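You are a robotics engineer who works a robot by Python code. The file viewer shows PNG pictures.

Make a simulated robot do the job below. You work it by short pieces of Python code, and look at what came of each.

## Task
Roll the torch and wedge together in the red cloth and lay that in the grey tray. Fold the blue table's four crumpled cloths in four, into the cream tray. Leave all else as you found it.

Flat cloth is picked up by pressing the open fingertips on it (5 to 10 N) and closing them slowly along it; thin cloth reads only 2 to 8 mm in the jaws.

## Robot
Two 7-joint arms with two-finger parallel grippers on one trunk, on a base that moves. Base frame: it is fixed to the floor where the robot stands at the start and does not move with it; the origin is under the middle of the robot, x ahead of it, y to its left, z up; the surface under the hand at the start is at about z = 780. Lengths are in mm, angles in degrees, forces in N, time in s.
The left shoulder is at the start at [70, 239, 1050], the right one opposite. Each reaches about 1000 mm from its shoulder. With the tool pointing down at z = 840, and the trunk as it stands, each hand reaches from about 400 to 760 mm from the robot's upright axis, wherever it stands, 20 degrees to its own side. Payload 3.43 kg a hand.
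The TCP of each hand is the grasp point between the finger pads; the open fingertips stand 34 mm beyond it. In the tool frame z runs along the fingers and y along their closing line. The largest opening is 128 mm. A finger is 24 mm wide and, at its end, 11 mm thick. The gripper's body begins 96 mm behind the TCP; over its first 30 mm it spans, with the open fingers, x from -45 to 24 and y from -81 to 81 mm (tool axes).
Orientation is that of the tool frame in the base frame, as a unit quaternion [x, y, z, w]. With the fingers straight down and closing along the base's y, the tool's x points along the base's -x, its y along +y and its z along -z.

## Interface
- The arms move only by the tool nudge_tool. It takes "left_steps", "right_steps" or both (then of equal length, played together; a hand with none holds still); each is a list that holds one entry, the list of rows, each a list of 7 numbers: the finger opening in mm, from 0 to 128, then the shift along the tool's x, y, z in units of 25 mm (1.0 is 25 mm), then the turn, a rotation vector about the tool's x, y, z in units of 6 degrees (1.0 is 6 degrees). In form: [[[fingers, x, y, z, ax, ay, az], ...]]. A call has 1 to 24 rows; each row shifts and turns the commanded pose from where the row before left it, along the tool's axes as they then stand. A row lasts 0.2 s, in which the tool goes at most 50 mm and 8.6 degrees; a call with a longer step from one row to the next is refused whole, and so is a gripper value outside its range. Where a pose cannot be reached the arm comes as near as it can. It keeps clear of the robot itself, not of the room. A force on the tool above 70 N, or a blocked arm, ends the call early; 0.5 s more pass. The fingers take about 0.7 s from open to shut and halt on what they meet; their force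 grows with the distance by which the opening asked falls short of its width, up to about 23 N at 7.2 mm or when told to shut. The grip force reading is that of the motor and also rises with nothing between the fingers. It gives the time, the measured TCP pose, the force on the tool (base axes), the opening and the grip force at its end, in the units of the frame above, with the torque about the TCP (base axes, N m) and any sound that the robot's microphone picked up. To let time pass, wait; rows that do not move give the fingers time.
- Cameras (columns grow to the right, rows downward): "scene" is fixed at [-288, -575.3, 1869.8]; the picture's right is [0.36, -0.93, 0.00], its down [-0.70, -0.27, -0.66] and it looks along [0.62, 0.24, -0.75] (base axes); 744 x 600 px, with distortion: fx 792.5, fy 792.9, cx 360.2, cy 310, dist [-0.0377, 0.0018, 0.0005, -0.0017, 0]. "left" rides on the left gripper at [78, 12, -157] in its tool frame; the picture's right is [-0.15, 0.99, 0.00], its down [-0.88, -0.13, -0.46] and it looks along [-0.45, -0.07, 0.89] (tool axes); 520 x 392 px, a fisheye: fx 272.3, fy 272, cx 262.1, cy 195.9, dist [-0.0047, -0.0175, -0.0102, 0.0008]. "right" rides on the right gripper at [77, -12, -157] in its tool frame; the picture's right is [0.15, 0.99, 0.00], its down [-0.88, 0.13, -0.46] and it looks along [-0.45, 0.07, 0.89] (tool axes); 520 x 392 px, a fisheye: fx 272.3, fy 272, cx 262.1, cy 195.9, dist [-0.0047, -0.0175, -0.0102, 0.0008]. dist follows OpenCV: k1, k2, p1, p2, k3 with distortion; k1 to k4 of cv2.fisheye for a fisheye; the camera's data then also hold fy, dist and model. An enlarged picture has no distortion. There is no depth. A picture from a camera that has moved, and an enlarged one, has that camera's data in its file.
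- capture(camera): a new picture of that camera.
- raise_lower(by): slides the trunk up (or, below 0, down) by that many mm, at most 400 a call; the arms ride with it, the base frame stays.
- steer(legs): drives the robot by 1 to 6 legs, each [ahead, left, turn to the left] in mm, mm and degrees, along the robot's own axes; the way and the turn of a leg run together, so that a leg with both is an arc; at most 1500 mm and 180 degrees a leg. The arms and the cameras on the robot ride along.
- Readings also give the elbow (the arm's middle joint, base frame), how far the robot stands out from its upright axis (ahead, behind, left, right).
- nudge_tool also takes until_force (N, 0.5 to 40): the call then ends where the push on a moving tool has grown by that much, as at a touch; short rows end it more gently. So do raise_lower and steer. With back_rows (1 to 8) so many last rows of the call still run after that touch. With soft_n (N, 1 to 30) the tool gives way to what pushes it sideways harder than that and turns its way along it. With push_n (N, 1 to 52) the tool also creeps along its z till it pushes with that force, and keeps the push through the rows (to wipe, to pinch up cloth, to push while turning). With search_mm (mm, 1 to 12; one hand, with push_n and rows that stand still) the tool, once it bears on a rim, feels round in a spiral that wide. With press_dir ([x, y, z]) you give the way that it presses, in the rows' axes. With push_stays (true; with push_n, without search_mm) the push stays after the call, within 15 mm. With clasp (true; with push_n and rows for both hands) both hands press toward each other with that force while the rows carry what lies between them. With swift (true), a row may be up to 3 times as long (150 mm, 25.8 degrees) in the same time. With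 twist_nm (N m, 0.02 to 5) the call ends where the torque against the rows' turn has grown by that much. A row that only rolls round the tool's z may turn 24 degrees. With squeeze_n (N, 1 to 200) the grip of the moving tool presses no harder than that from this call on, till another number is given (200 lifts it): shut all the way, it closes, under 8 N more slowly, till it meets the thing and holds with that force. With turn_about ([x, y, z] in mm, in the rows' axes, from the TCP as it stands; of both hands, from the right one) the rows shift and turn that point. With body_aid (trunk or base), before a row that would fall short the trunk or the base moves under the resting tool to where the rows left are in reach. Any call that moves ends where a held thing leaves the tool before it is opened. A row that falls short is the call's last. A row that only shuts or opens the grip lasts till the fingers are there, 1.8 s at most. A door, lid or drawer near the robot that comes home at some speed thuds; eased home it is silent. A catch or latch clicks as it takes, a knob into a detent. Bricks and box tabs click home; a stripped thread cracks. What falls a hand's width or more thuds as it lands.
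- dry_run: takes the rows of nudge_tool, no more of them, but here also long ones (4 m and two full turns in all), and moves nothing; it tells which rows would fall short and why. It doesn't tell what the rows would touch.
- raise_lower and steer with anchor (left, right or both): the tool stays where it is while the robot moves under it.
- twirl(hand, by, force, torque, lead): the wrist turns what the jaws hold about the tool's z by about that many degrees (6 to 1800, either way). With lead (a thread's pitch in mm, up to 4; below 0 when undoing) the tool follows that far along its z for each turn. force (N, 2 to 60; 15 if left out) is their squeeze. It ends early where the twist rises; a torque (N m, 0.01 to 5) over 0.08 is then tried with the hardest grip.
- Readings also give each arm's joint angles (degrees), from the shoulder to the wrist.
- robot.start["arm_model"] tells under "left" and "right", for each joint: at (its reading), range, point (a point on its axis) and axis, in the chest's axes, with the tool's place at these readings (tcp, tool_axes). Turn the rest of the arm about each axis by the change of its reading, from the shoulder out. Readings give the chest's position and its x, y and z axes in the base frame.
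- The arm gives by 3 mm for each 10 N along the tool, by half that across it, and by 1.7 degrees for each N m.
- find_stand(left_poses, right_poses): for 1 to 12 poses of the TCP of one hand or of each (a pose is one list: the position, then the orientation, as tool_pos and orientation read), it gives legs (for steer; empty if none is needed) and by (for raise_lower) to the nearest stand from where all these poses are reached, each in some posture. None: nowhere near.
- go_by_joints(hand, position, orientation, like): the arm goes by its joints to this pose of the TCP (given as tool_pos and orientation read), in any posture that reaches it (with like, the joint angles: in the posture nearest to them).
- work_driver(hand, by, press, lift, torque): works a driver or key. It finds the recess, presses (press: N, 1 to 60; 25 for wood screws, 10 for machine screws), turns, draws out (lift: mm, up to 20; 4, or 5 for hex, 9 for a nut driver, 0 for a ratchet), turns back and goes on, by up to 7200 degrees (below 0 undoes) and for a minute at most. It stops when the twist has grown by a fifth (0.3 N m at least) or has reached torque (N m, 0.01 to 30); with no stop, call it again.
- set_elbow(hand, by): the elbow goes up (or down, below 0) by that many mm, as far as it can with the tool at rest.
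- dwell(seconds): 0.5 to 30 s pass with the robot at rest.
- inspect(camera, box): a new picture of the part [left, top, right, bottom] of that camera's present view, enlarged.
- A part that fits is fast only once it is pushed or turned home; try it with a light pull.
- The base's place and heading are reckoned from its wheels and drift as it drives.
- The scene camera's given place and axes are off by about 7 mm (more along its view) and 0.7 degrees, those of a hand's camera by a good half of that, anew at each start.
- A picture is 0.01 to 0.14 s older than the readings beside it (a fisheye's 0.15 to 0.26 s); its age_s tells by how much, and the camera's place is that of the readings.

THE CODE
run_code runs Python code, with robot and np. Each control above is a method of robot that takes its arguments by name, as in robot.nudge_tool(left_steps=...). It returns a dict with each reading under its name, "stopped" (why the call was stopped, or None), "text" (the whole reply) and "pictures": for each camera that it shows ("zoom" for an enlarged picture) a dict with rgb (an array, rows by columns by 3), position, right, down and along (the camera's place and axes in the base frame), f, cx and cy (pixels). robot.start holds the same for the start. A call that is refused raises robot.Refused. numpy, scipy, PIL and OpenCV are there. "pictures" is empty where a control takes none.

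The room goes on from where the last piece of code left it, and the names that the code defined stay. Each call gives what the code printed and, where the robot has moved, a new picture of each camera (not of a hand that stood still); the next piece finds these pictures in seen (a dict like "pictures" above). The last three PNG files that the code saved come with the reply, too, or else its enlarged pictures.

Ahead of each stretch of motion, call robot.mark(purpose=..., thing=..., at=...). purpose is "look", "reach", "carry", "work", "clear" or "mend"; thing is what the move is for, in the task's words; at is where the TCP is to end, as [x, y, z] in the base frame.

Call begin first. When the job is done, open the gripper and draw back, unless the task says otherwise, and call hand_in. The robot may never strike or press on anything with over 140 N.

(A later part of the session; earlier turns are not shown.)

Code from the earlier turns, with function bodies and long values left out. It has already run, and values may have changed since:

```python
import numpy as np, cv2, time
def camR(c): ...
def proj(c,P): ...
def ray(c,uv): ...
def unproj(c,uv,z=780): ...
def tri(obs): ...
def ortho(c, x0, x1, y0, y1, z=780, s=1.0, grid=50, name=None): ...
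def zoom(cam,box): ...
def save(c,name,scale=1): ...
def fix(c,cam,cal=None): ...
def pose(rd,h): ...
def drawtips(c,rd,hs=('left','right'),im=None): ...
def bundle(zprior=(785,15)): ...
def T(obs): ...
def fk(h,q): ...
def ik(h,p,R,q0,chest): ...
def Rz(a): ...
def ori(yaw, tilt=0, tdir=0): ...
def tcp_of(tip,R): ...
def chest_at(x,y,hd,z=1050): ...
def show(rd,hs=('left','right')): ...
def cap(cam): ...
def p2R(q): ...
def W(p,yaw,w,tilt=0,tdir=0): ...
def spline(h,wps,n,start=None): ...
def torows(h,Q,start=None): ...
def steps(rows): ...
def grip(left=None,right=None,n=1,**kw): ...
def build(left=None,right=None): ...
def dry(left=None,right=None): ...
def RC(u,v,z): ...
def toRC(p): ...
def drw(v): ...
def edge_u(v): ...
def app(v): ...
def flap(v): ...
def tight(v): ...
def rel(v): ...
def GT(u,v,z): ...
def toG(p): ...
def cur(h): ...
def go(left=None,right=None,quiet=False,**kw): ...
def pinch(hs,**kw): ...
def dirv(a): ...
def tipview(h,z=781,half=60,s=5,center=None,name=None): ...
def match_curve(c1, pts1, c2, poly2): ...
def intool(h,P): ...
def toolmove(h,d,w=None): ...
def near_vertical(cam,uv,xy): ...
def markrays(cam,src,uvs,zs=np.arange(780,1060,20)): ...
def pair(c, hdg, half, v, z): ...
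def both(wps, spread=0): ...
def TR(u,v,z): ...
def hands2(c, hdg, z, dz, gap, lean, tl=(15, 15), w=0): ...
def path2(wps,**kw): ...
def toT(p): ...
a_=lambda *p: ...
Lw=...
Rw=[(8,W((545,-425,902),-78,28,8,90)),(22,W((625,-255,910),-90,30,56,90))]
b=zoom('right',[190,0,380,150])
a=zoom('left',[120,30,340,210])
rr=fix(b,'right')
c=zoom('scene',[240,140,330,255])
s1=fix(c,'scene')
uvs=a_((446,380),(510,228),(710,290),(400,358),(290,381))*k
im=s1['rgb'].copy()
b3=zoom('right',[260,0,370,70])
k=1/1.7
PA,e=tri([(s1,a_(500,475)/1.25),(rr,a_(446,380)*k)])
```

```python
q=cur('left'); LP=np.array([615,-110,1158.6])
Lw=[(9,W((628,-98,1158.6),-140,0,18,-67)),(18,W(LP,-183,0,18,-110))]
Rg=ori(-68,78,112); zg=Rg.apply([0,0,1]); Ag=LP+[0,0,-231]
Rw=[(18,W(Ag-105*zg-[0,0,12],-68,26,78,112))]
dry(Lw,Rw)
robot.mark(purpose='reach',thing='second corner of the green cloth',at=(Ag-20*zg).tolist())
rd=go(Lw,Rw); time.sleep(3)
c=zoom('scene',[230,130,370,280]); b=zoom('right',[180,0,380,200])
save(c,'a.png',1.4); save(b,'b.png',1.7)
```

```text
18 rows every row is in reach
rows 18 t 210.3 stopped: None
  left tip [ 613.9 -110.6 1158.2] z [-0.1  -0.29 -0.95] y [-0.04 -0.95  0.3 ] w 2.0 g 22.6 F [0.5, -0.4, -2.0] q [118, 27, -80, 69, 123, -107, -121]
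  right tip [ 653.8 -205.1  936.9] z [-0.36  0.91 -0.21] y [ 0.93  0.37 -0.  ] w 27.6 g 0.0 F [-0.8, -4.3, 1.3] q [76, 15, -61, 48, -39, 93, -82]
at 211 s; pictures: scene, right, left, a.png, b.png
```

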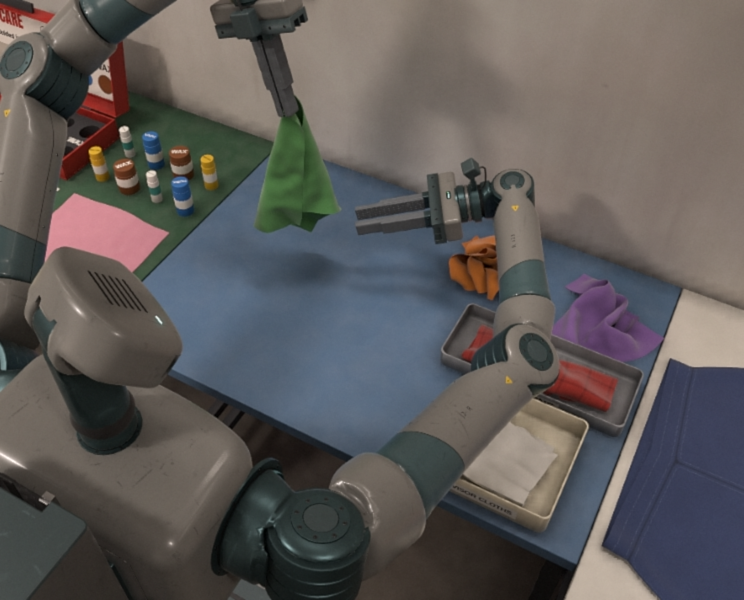

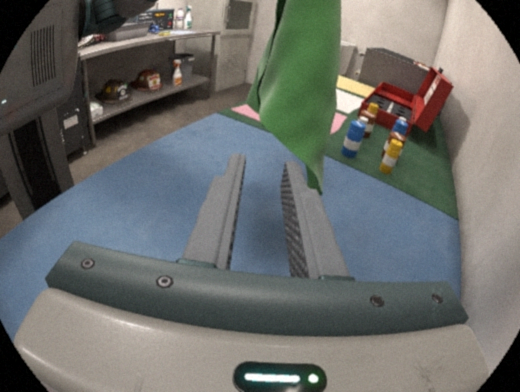

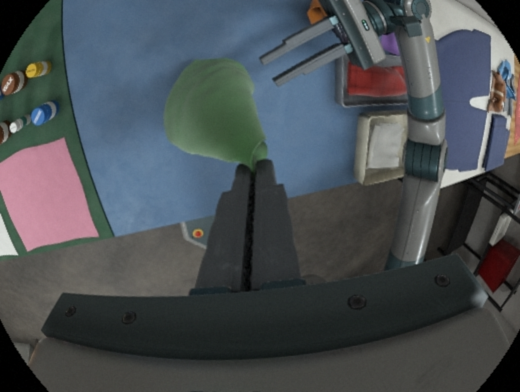

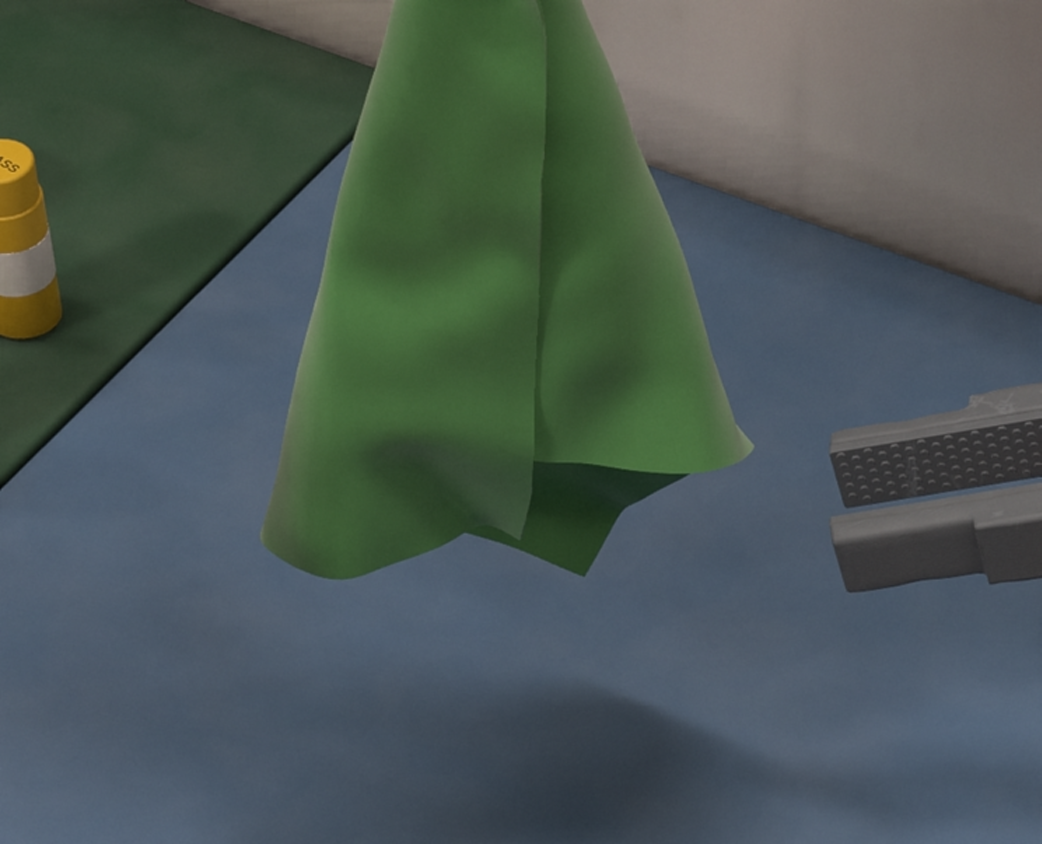

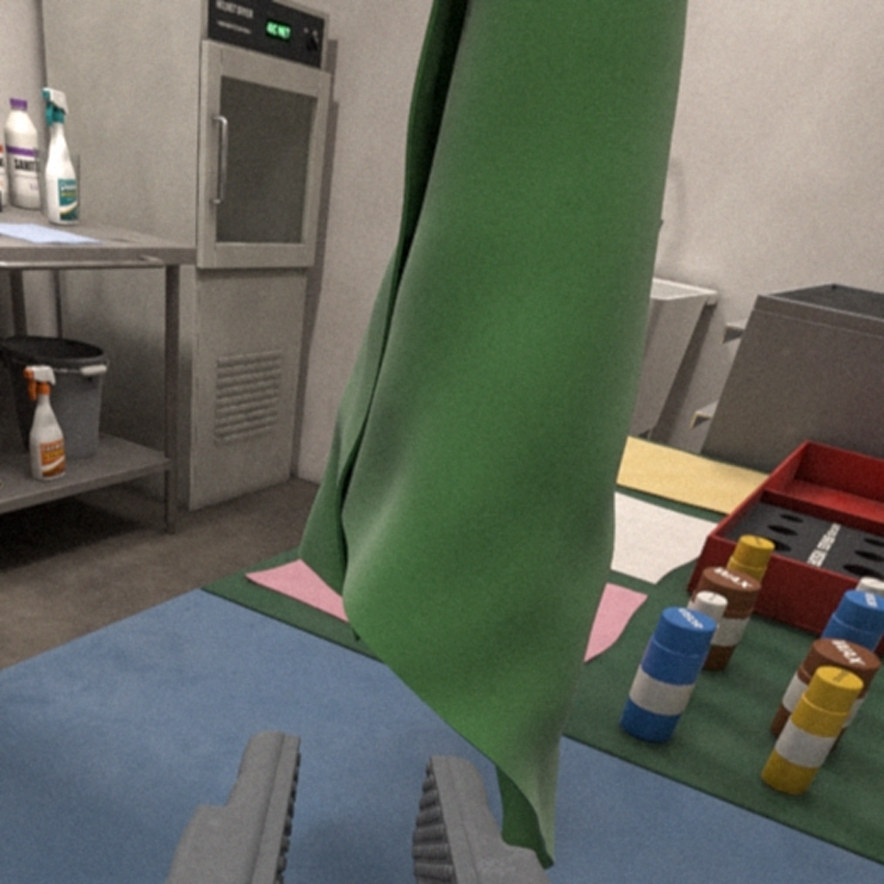

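```python
rr=fix(b,'right'); s1=fix(c,'scene'); k=1/1.7
PA,e=tri([(s1,a_(520,540)/1.4),(rr,a_(356,638)*k)]); print(PA.round(1),e,intool('right',PA))
M=match_curve(s1,a_((540,461),(600,464),(660,472),(710,472),(753,447))/1.4,rr,a_((343,560),(343,600),(360,640),(420,700),(497,765),(530,820),(550,865))*k); print(M); print(intool('right',M[:,:3]))
M=match_curve(rr,a_((345,605),(380,662),(420,700),(460,735),(497,765),(530,820),(550,865))*k,s1,a_((535,461),(600,464),(660,472),(710,472),(753,447))/1.4); print(M); print(intool('right',M[:,:3]))
a=zoom('left',[140,30,320,190]); save(a,'a.png',1.4)
```

```text
[ 613.6 -115.3  928.8] [0.3, 0.3] [ 12.8  -3.9 131.7]
[[ 612.8 -125.4  959.7    4.1]
 [ 617.7 -142.3  963.8    1.2]
 [ 624.4 -158.7  962.     0. ]
 [ 646.8 -165.3  945.4    0. ]
 [ 634.8 -184.9  972.1    0. ]]
[[ 41.1  -8.5 116.4]
 [ 41.4 -10.3  98.4]
 [ 35.9 -10.2  81.5]
 [ 16.6   8.2  70.8]
 [ 39.8 -10.3  51.8]]
[[ 633.7 -179.9  967.5    0. ]
 [ 640.7 -168.1  950.9    0.4]
 [ 651.  -162.3  940.9    0. ]
 [ 664.2 -166.3  937.2    0. ]
 [ 671.3 -138.8  915.9    0. ]
 [ 686.3 -152.   910.5    0. ]
 [ 696.2 -144.2  894.6    1.7]]
[[ 36.4  -9.4  57.7]
 [ 21.9   1.5  69.4]
 [ 12.5  13.3  73. ]
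 [  7.1  24.   65.3]
 [ -8.8  40.9  92.2]
 [-17.8  50.   75.9]
 [-32.6  62.1  82.7]]
at 211 s; pictures: a.png
```

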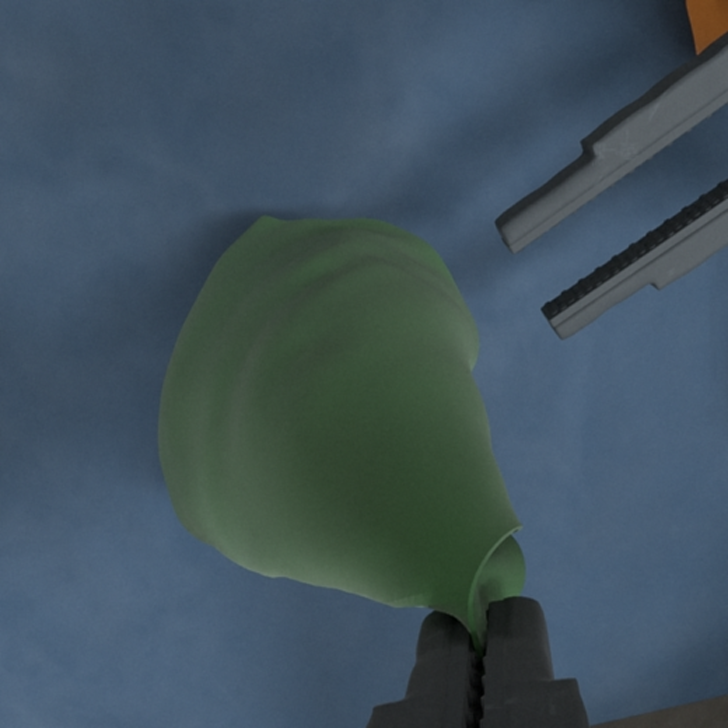

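```python
tp=PA+15*dirv(104)+[-1,0,4]; zg=ori(-77,85,103).apply([0,0,1])
Rw=[(4,W(tp-75*zg-[0,0,5],-74,22,83,106)),(8,W(tp-30*zg-[0,0,2],-77,22,85,103)),(12,W(tp,-77,22,85,103))]
dry(None,Rw)
rd=go(None,Rw); time.sleep(1)
c=zoom('scene',[260,170,370,260]); b=zoom('right',[200,70,340,210])
save(c,'a.png',1.2); save(b,'b.png',1.6)
```

```text
12 rows every row is in reach
rows 12 t 213.8 stopped: None
  right tip [ 608.3 -100.7  932.3] z [-0.23  0.97 -0.09] y [ 0.97  0.23 -0.  ] w 22.4 g 0.1 F [-0.5, -4.7, 1.9] q [66, 18, -60, 75, -41, 65, -73]
at 215 s; pictures: scene, right, a.png, b.png
```

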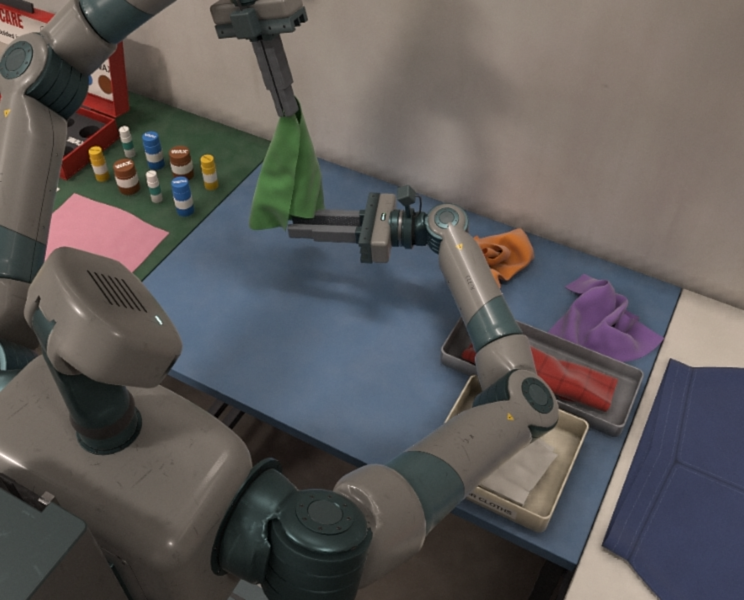

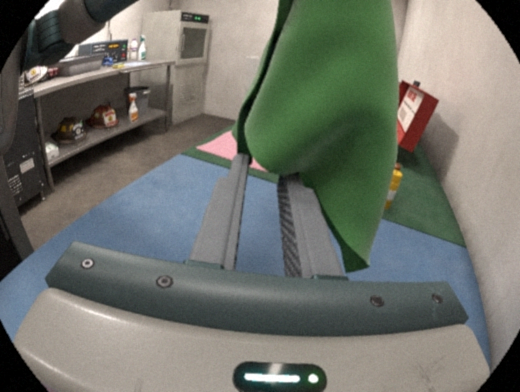

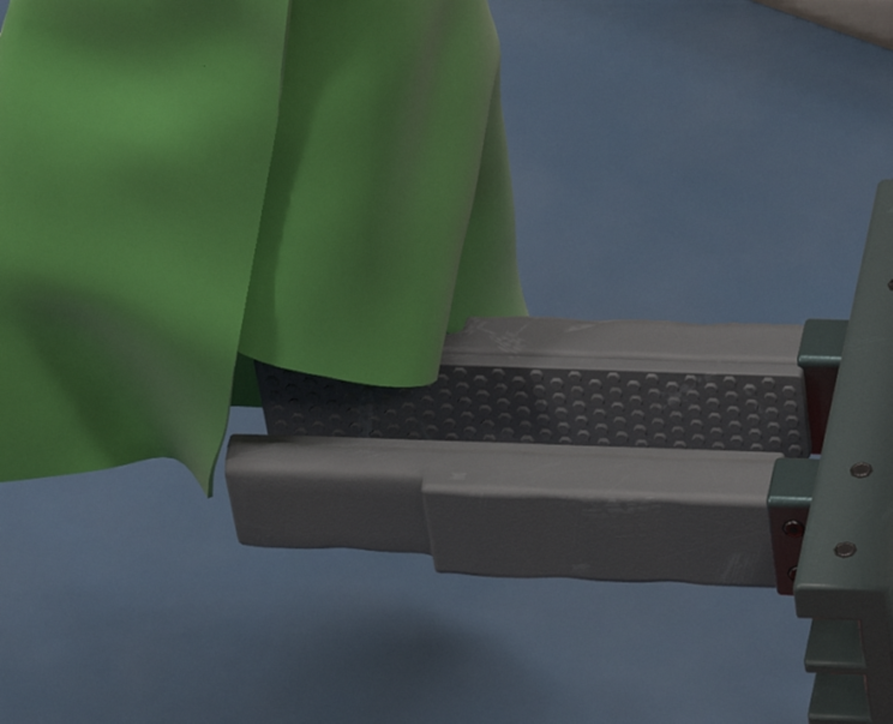

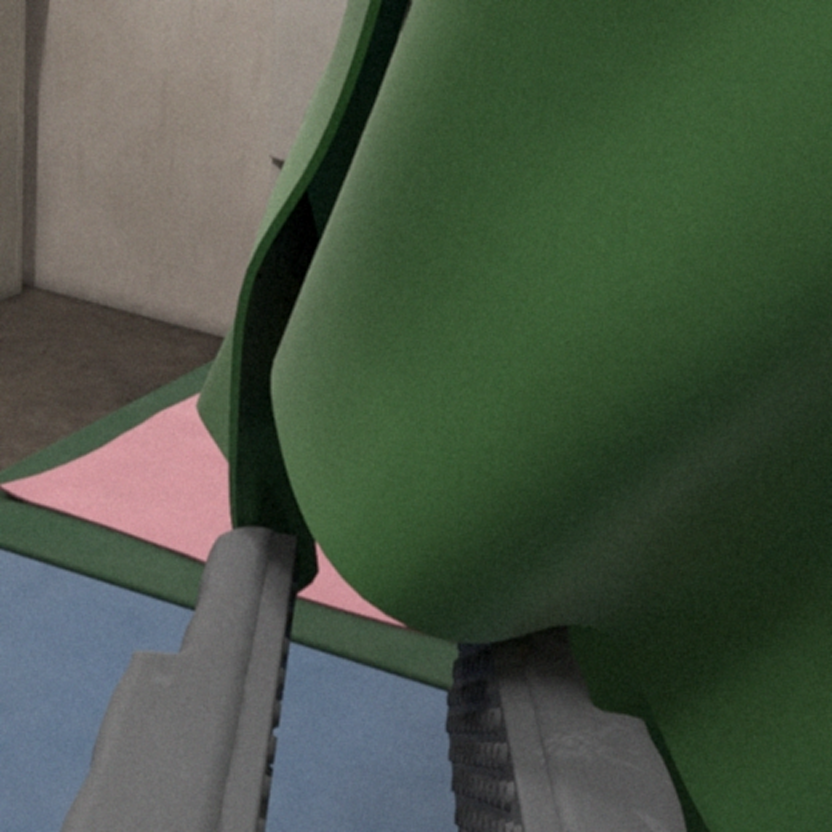

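```python
rd=go(None,[(2,toolmove('right',[0,-1,-7],22)),(6,toolmove('right',[-1,-14,-8],24))]); time.sleep(1.5)
c=zoom('scene',[260,170,370,260]); b=zoom('right',[200,70,340,210])
save(c,'a.png',1.2); save(b,'b.png',1.6)
```

```text
rows 6 t 219.5 stopped: None
  right tip [ 596.7 -111.8  932.6] z [-0.23  0.97 -0.09] y [ 0.97  0.23 -0.  ] w 22.4 g 0.0 F [-0.2, -4.0, 2.0] q [65, 20, -60, 78, -41, 64, -72]
at 221 s; pictures: scene, right, a.png, b.png
```

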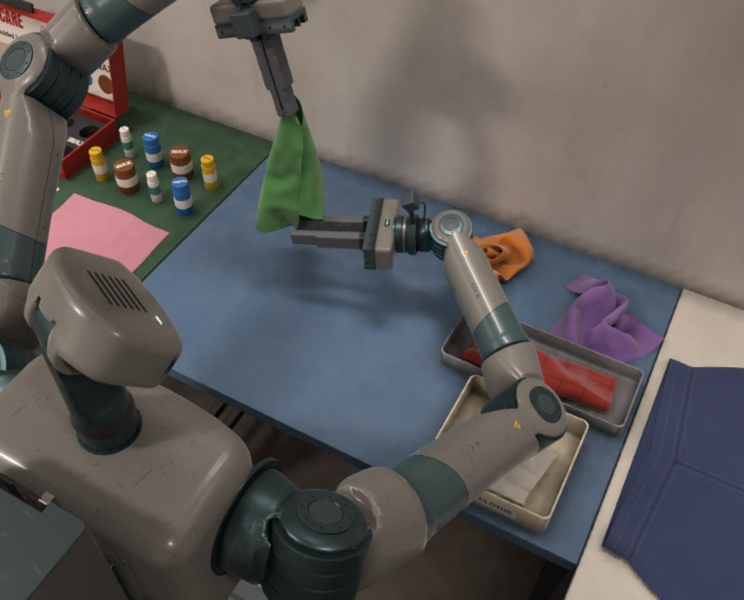

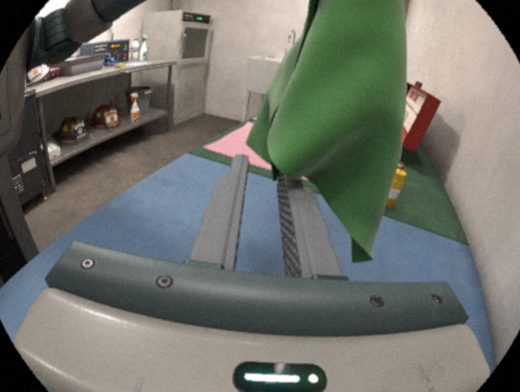

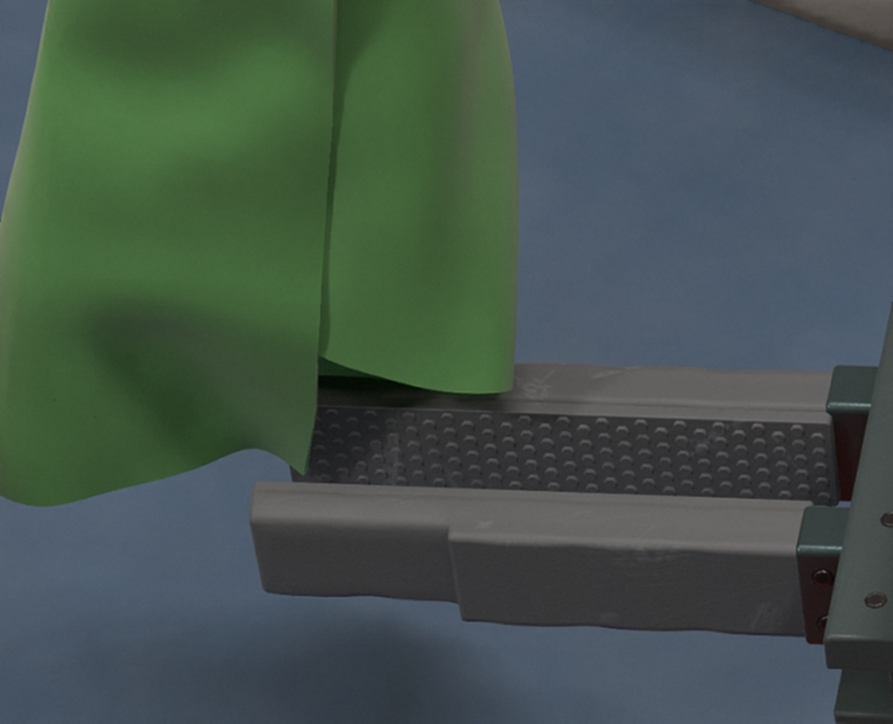

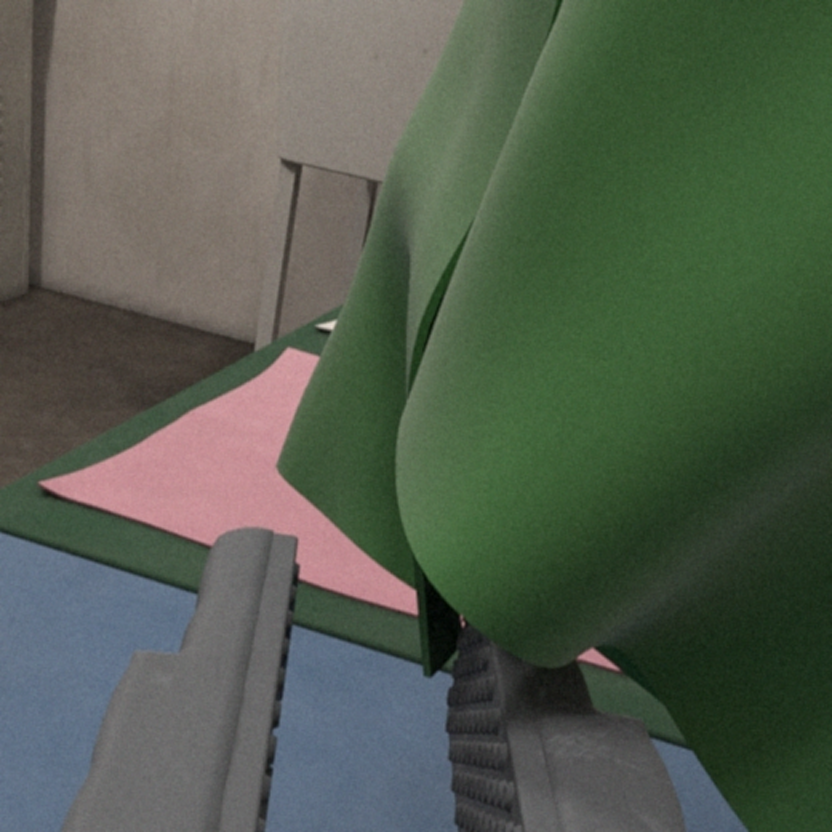

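```python
PA,e=tri([(fix(c,'scene'),a_(305,473)/1.2),(fix(b,'right'),a_(427,677)/1.6)]); t_=intool('right',PA); print(t_,e)
rd=go(None,[(5,toolmove('right',[t_[0]+3,3,t_[2]-19],19))]); time.sleep(1)
c=zoom('scene',[260,170,370,260]); b=zoom('right',[200,70,340,210])
save(c,'a.png',1.2); save(b,'b.png',1.6)
```

```text
[-3.9  6.7 29.2] [0.3, 0.3]
rows 5 t 221.9 stopped: None
  right tip [ 597.4 -101.4  930.1] z [-0.23  0.97 -0.09] y [ 0.97  0.23 -0.01] w 19.6 g 0.0 F [0.0, -5.1, 1.8] q [65, 19, -60, 78, -41, 64, -72]
at 223 s; pictures: scene, right, a.png, b.png
```

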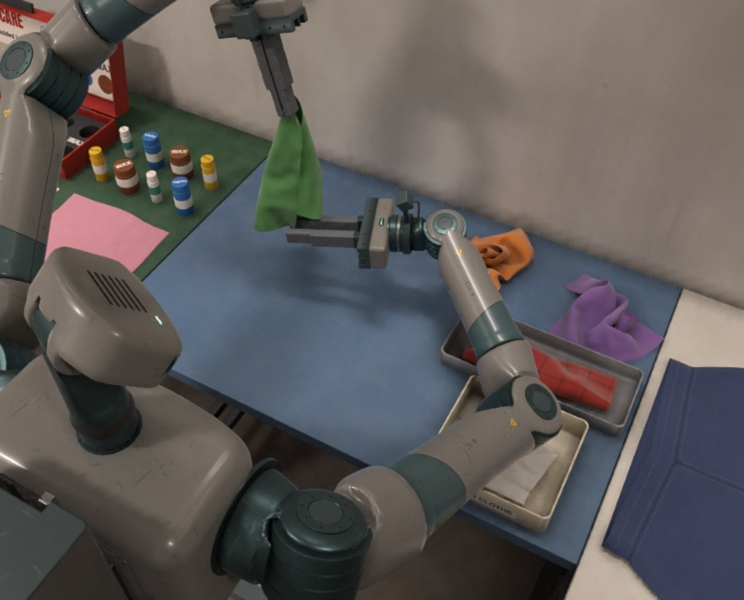

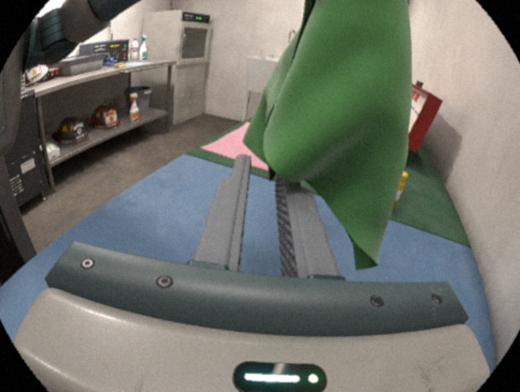

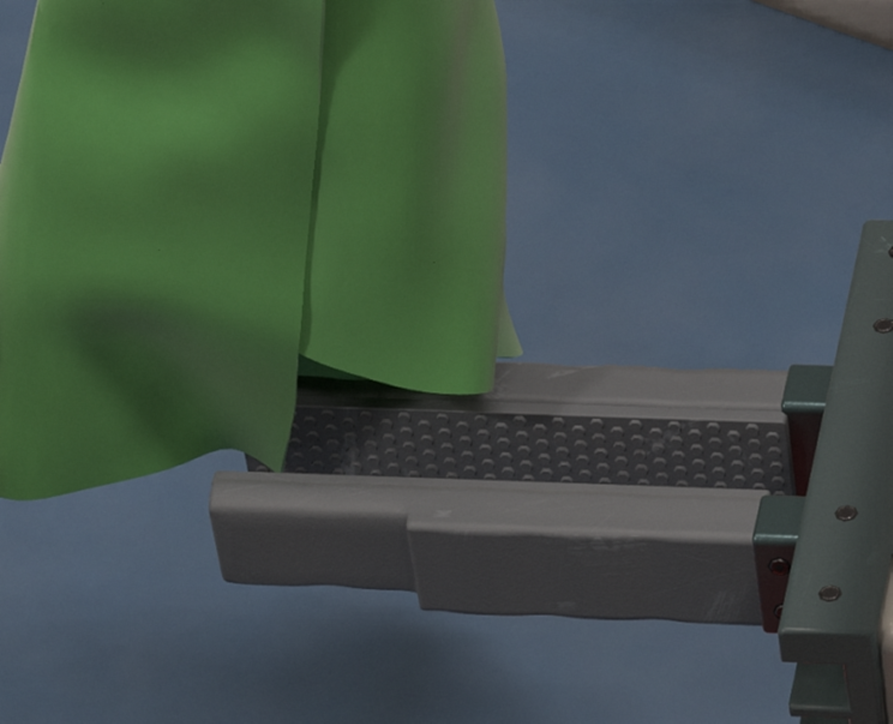

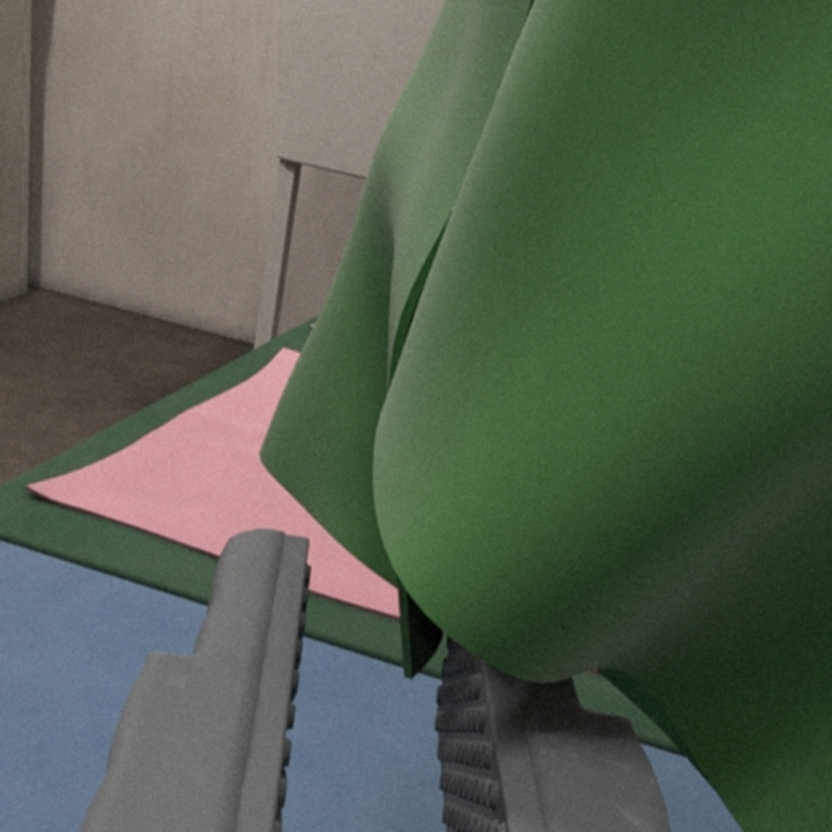

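```python
rd=go(None,[(3,toolmove('right',[2,2,10],16)),(5,toolmove('right',[2,2,11],6)),(6,toolmove('right',[2,2,11],0)),(8,toolmove('right',[2,2,11],0))])
c=zoom('scene',[260,170,370,260]); b=zoom('right',[200,70,340,210])
save(c,'a.png',1.2); save(b,'b.png',1.6)
```

```text
rows 8 t 225.2 stopped: None
  right tip [597.  -89.5 931.4] z [-0.23  0.97 -0.09] y [ 0.97  0.23 -0.  ] w 2.0 g 22.9 F [-0.6, -4.6, 1.6] q [65, 18, -61, 78, -42, 63, -72]
at 225 s; pictures: scene, right, a.png, b.png
```

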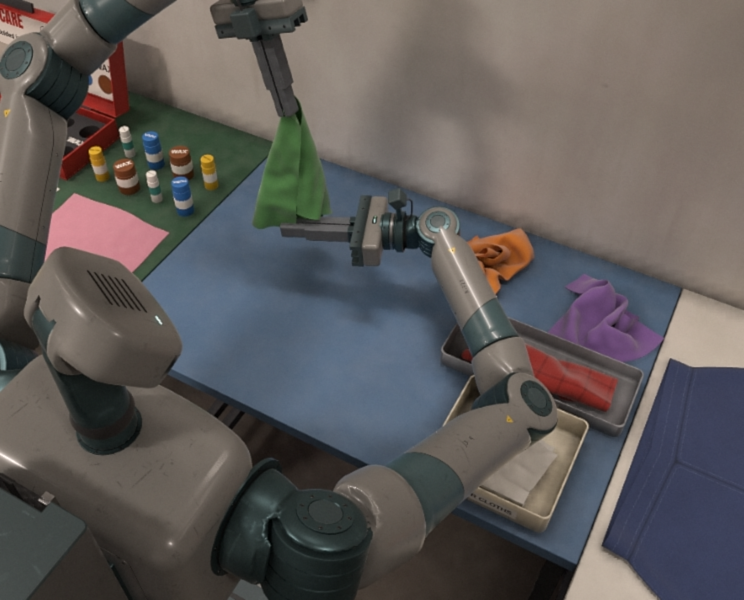

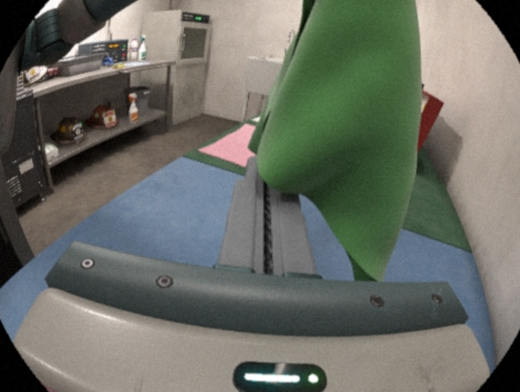

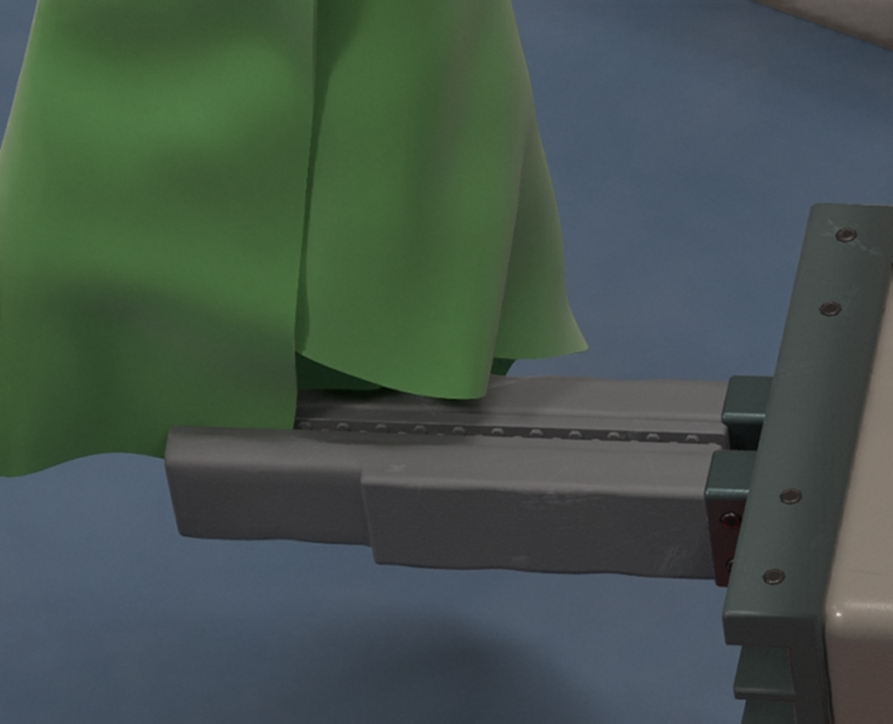

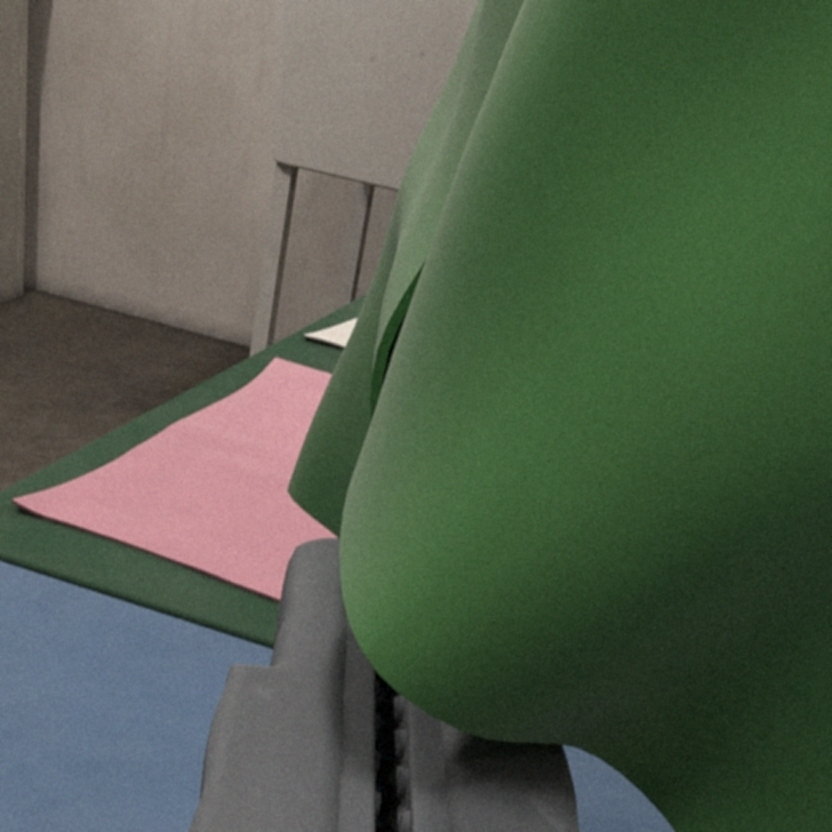

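```python
Lw=[(7,W((630,-120,1145),-155,0,16,-85)),(14,W((645,-190,1100),-125,0,13,-55)),(23,W((648,-295,1058),-98,0,10,-25))]
Rw=[(7,W((520,-130,962),-103,0,60,77)),(14,W((452,-205,1015),-144,0,27,36)),(23,W((430,-265,1058),-188,0,0,0))]
Q,rows=build(Lw,Rw); print(np.linalg.norm(Q['left'][:,:3]-Q['right'][:,:3],axis=1).round())
dry(Lw,Rw)
```

```text
[225. 222. 219. 217. 215. 214. 214. 213. 212. 211. 210. 210. 211. 211.
 211. 211. 211. 211. 212. 213. 215. 217. 219. 220.]
24 rows every row is in reach
at 225 s; pictures: scene
```

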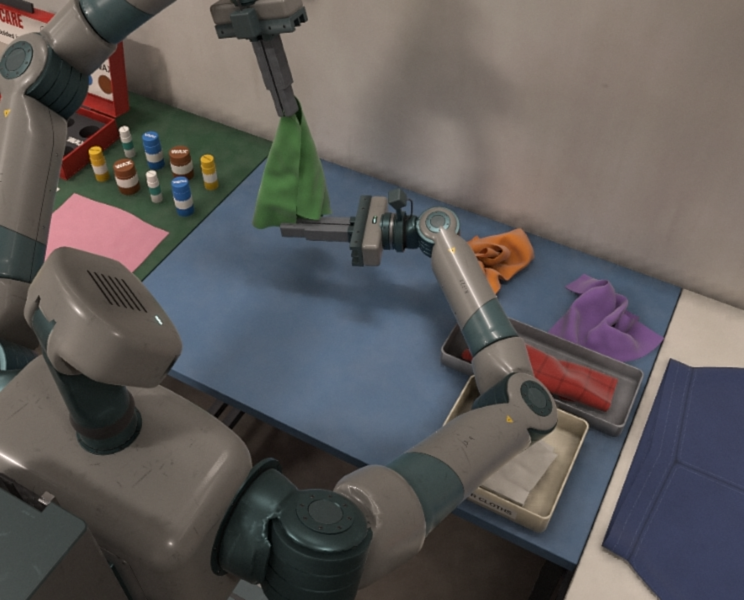

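```python
robot.mark(purpose='work',thing='green cloth, to spread it',at=[430,-265,1092])
rd=go(Lw,Rw); time.sleep(1)
c=zoom('scene',[260,130,480,400]); save(c,'a.png',1.4)
a=zoom('left',[40,30,330,260]); save(a,'b.png',1.5); b=zoom('right',[190,0,350,190]); save(b,'c.png',1.4)
```

```text
rows 24 t 230.8 stopped: None
  left tip [ 648.8 -295.9 1057.9] z [ 0.16 -0.08 -0.98] y [ 0.98 -0.13  0.17] w 2.0 g 23.5 F [0.4, 0.3, 0.1] q [121, 4, -98, 66, 113, -90, -30]
  right tip [ 429.9 -265.6 1058.5] z [-0. -0. -1.] y [-0.14 -0.99  0.  ] w 2.0 g 23.6 F [-0.3, -0.2, 0.1] q [136, 23, -103, 108, -48, 84, 79]
at 233 s; pictures: scene, right, left, a.png, b.png, c.png
```

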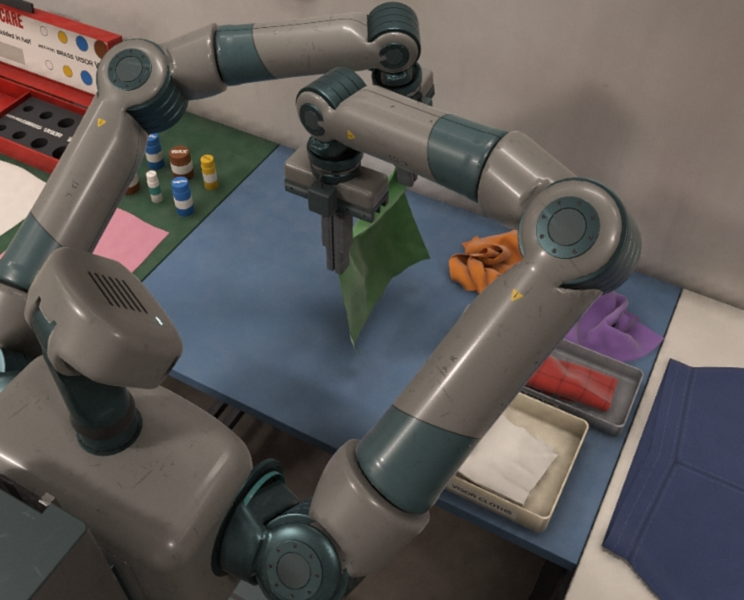

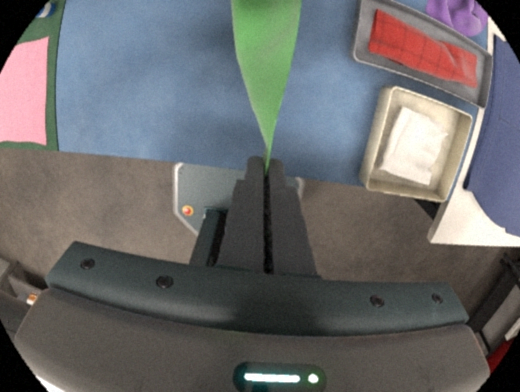

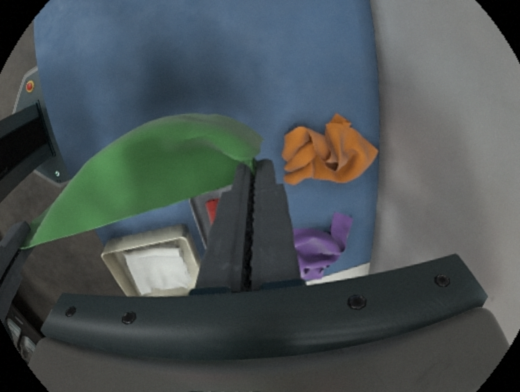

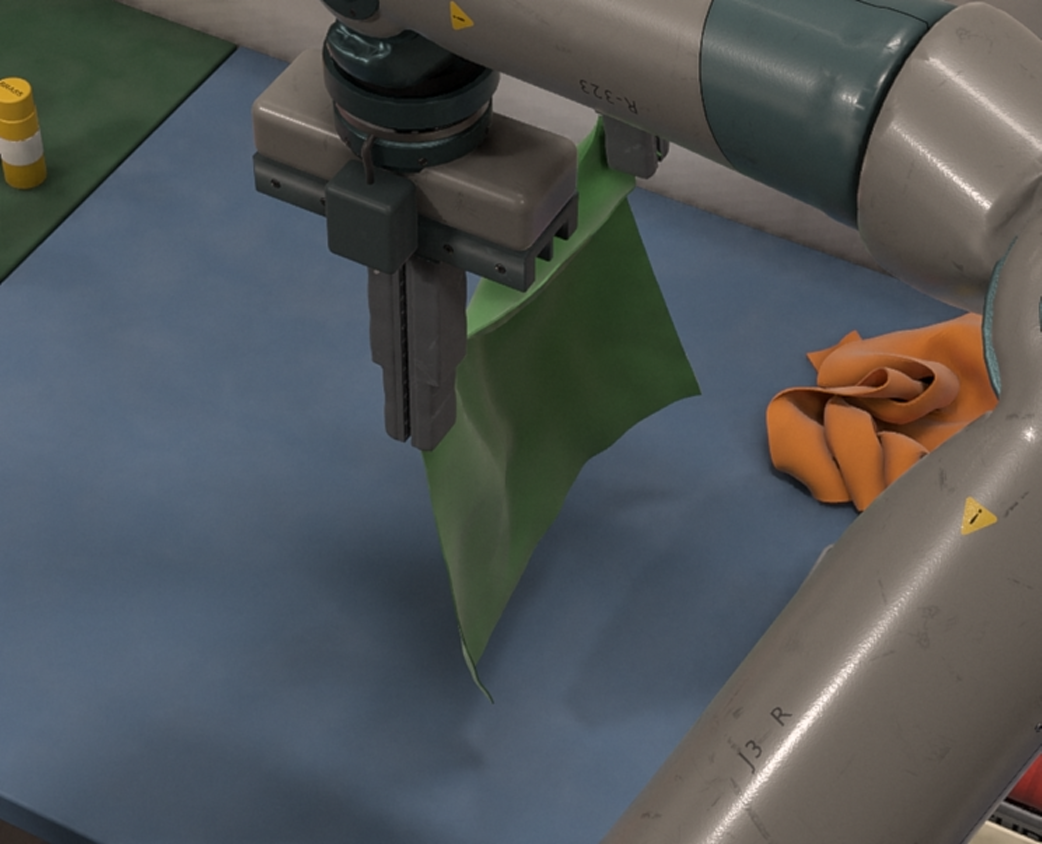

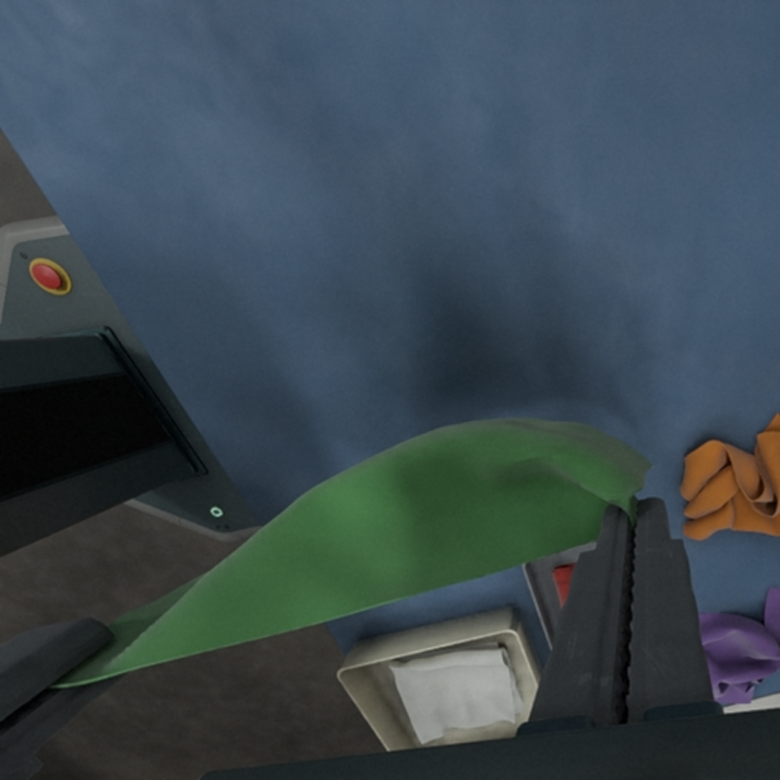

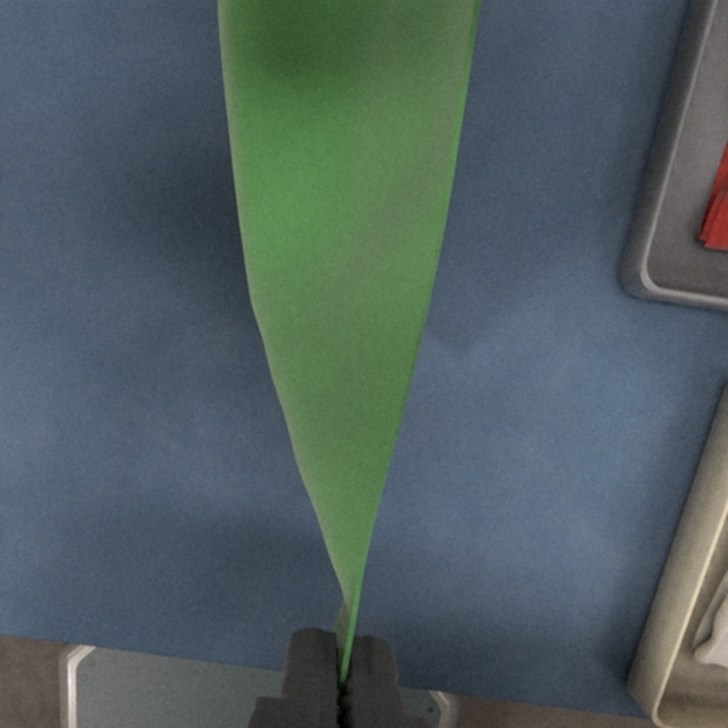

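```python
CC=np.array([539.3,-280.7]); HD=-7.8
Lw=[];Rw=[]
for t,v,z,hf,tl in [(4,12,1012,112,9),(8,55,972,113,7),(13,125,922,113,5),(19,200,885,113,3)]:
    l,r_=pair(CC,HD,hf,v,z); Lw.append((t,W(l,-98,0,tl,-25))); Rw.append((t,W(r_,-188,0)))
dry(Lw,Rw)
robot.mark(purpose='work',thing='green cloth, first fold',at=(r_+[0,0,34]).tolist())
rd=go(Lw,Rw)
c=zoom('scene',[220,220,440,400]); save(c,'a.png',1.2)
b=zoom('right',[230,0,470,220]); a=zoom('left',[0,60,330,270])
save(np.hstack([ortho(fix(b,'right'),390,730,-300,-20,z=782,s=2.4),ortho(fix(a,'left'),390,730,-300,-20,z=782,s=2.4)]),'b.png')
```

```text
19 rows every row is in reach
rows 19 t 238.2 stopped: None
  left tip [678.5 -95.6 886.1] z [ 0.05 -0.02 -1.  ] y [ 0.99 -0.14  0.05] w 2.0 g 23.5 F [0.2, -0.1, 0.4] q [111, 27, -108, 86, 107, -82, -35]
  right tip [454.3 -65.9 885.8] z [-0.  0. -1.] y [-0.14 -0.99 -0.  ] w 2.0 g 22.6 F [-0.1, -0.1, 0.2] q [122, -5, -108, 99, -59, 67, 93]
at 239 s; pictures: scene, right, left, a.png, b.png
```

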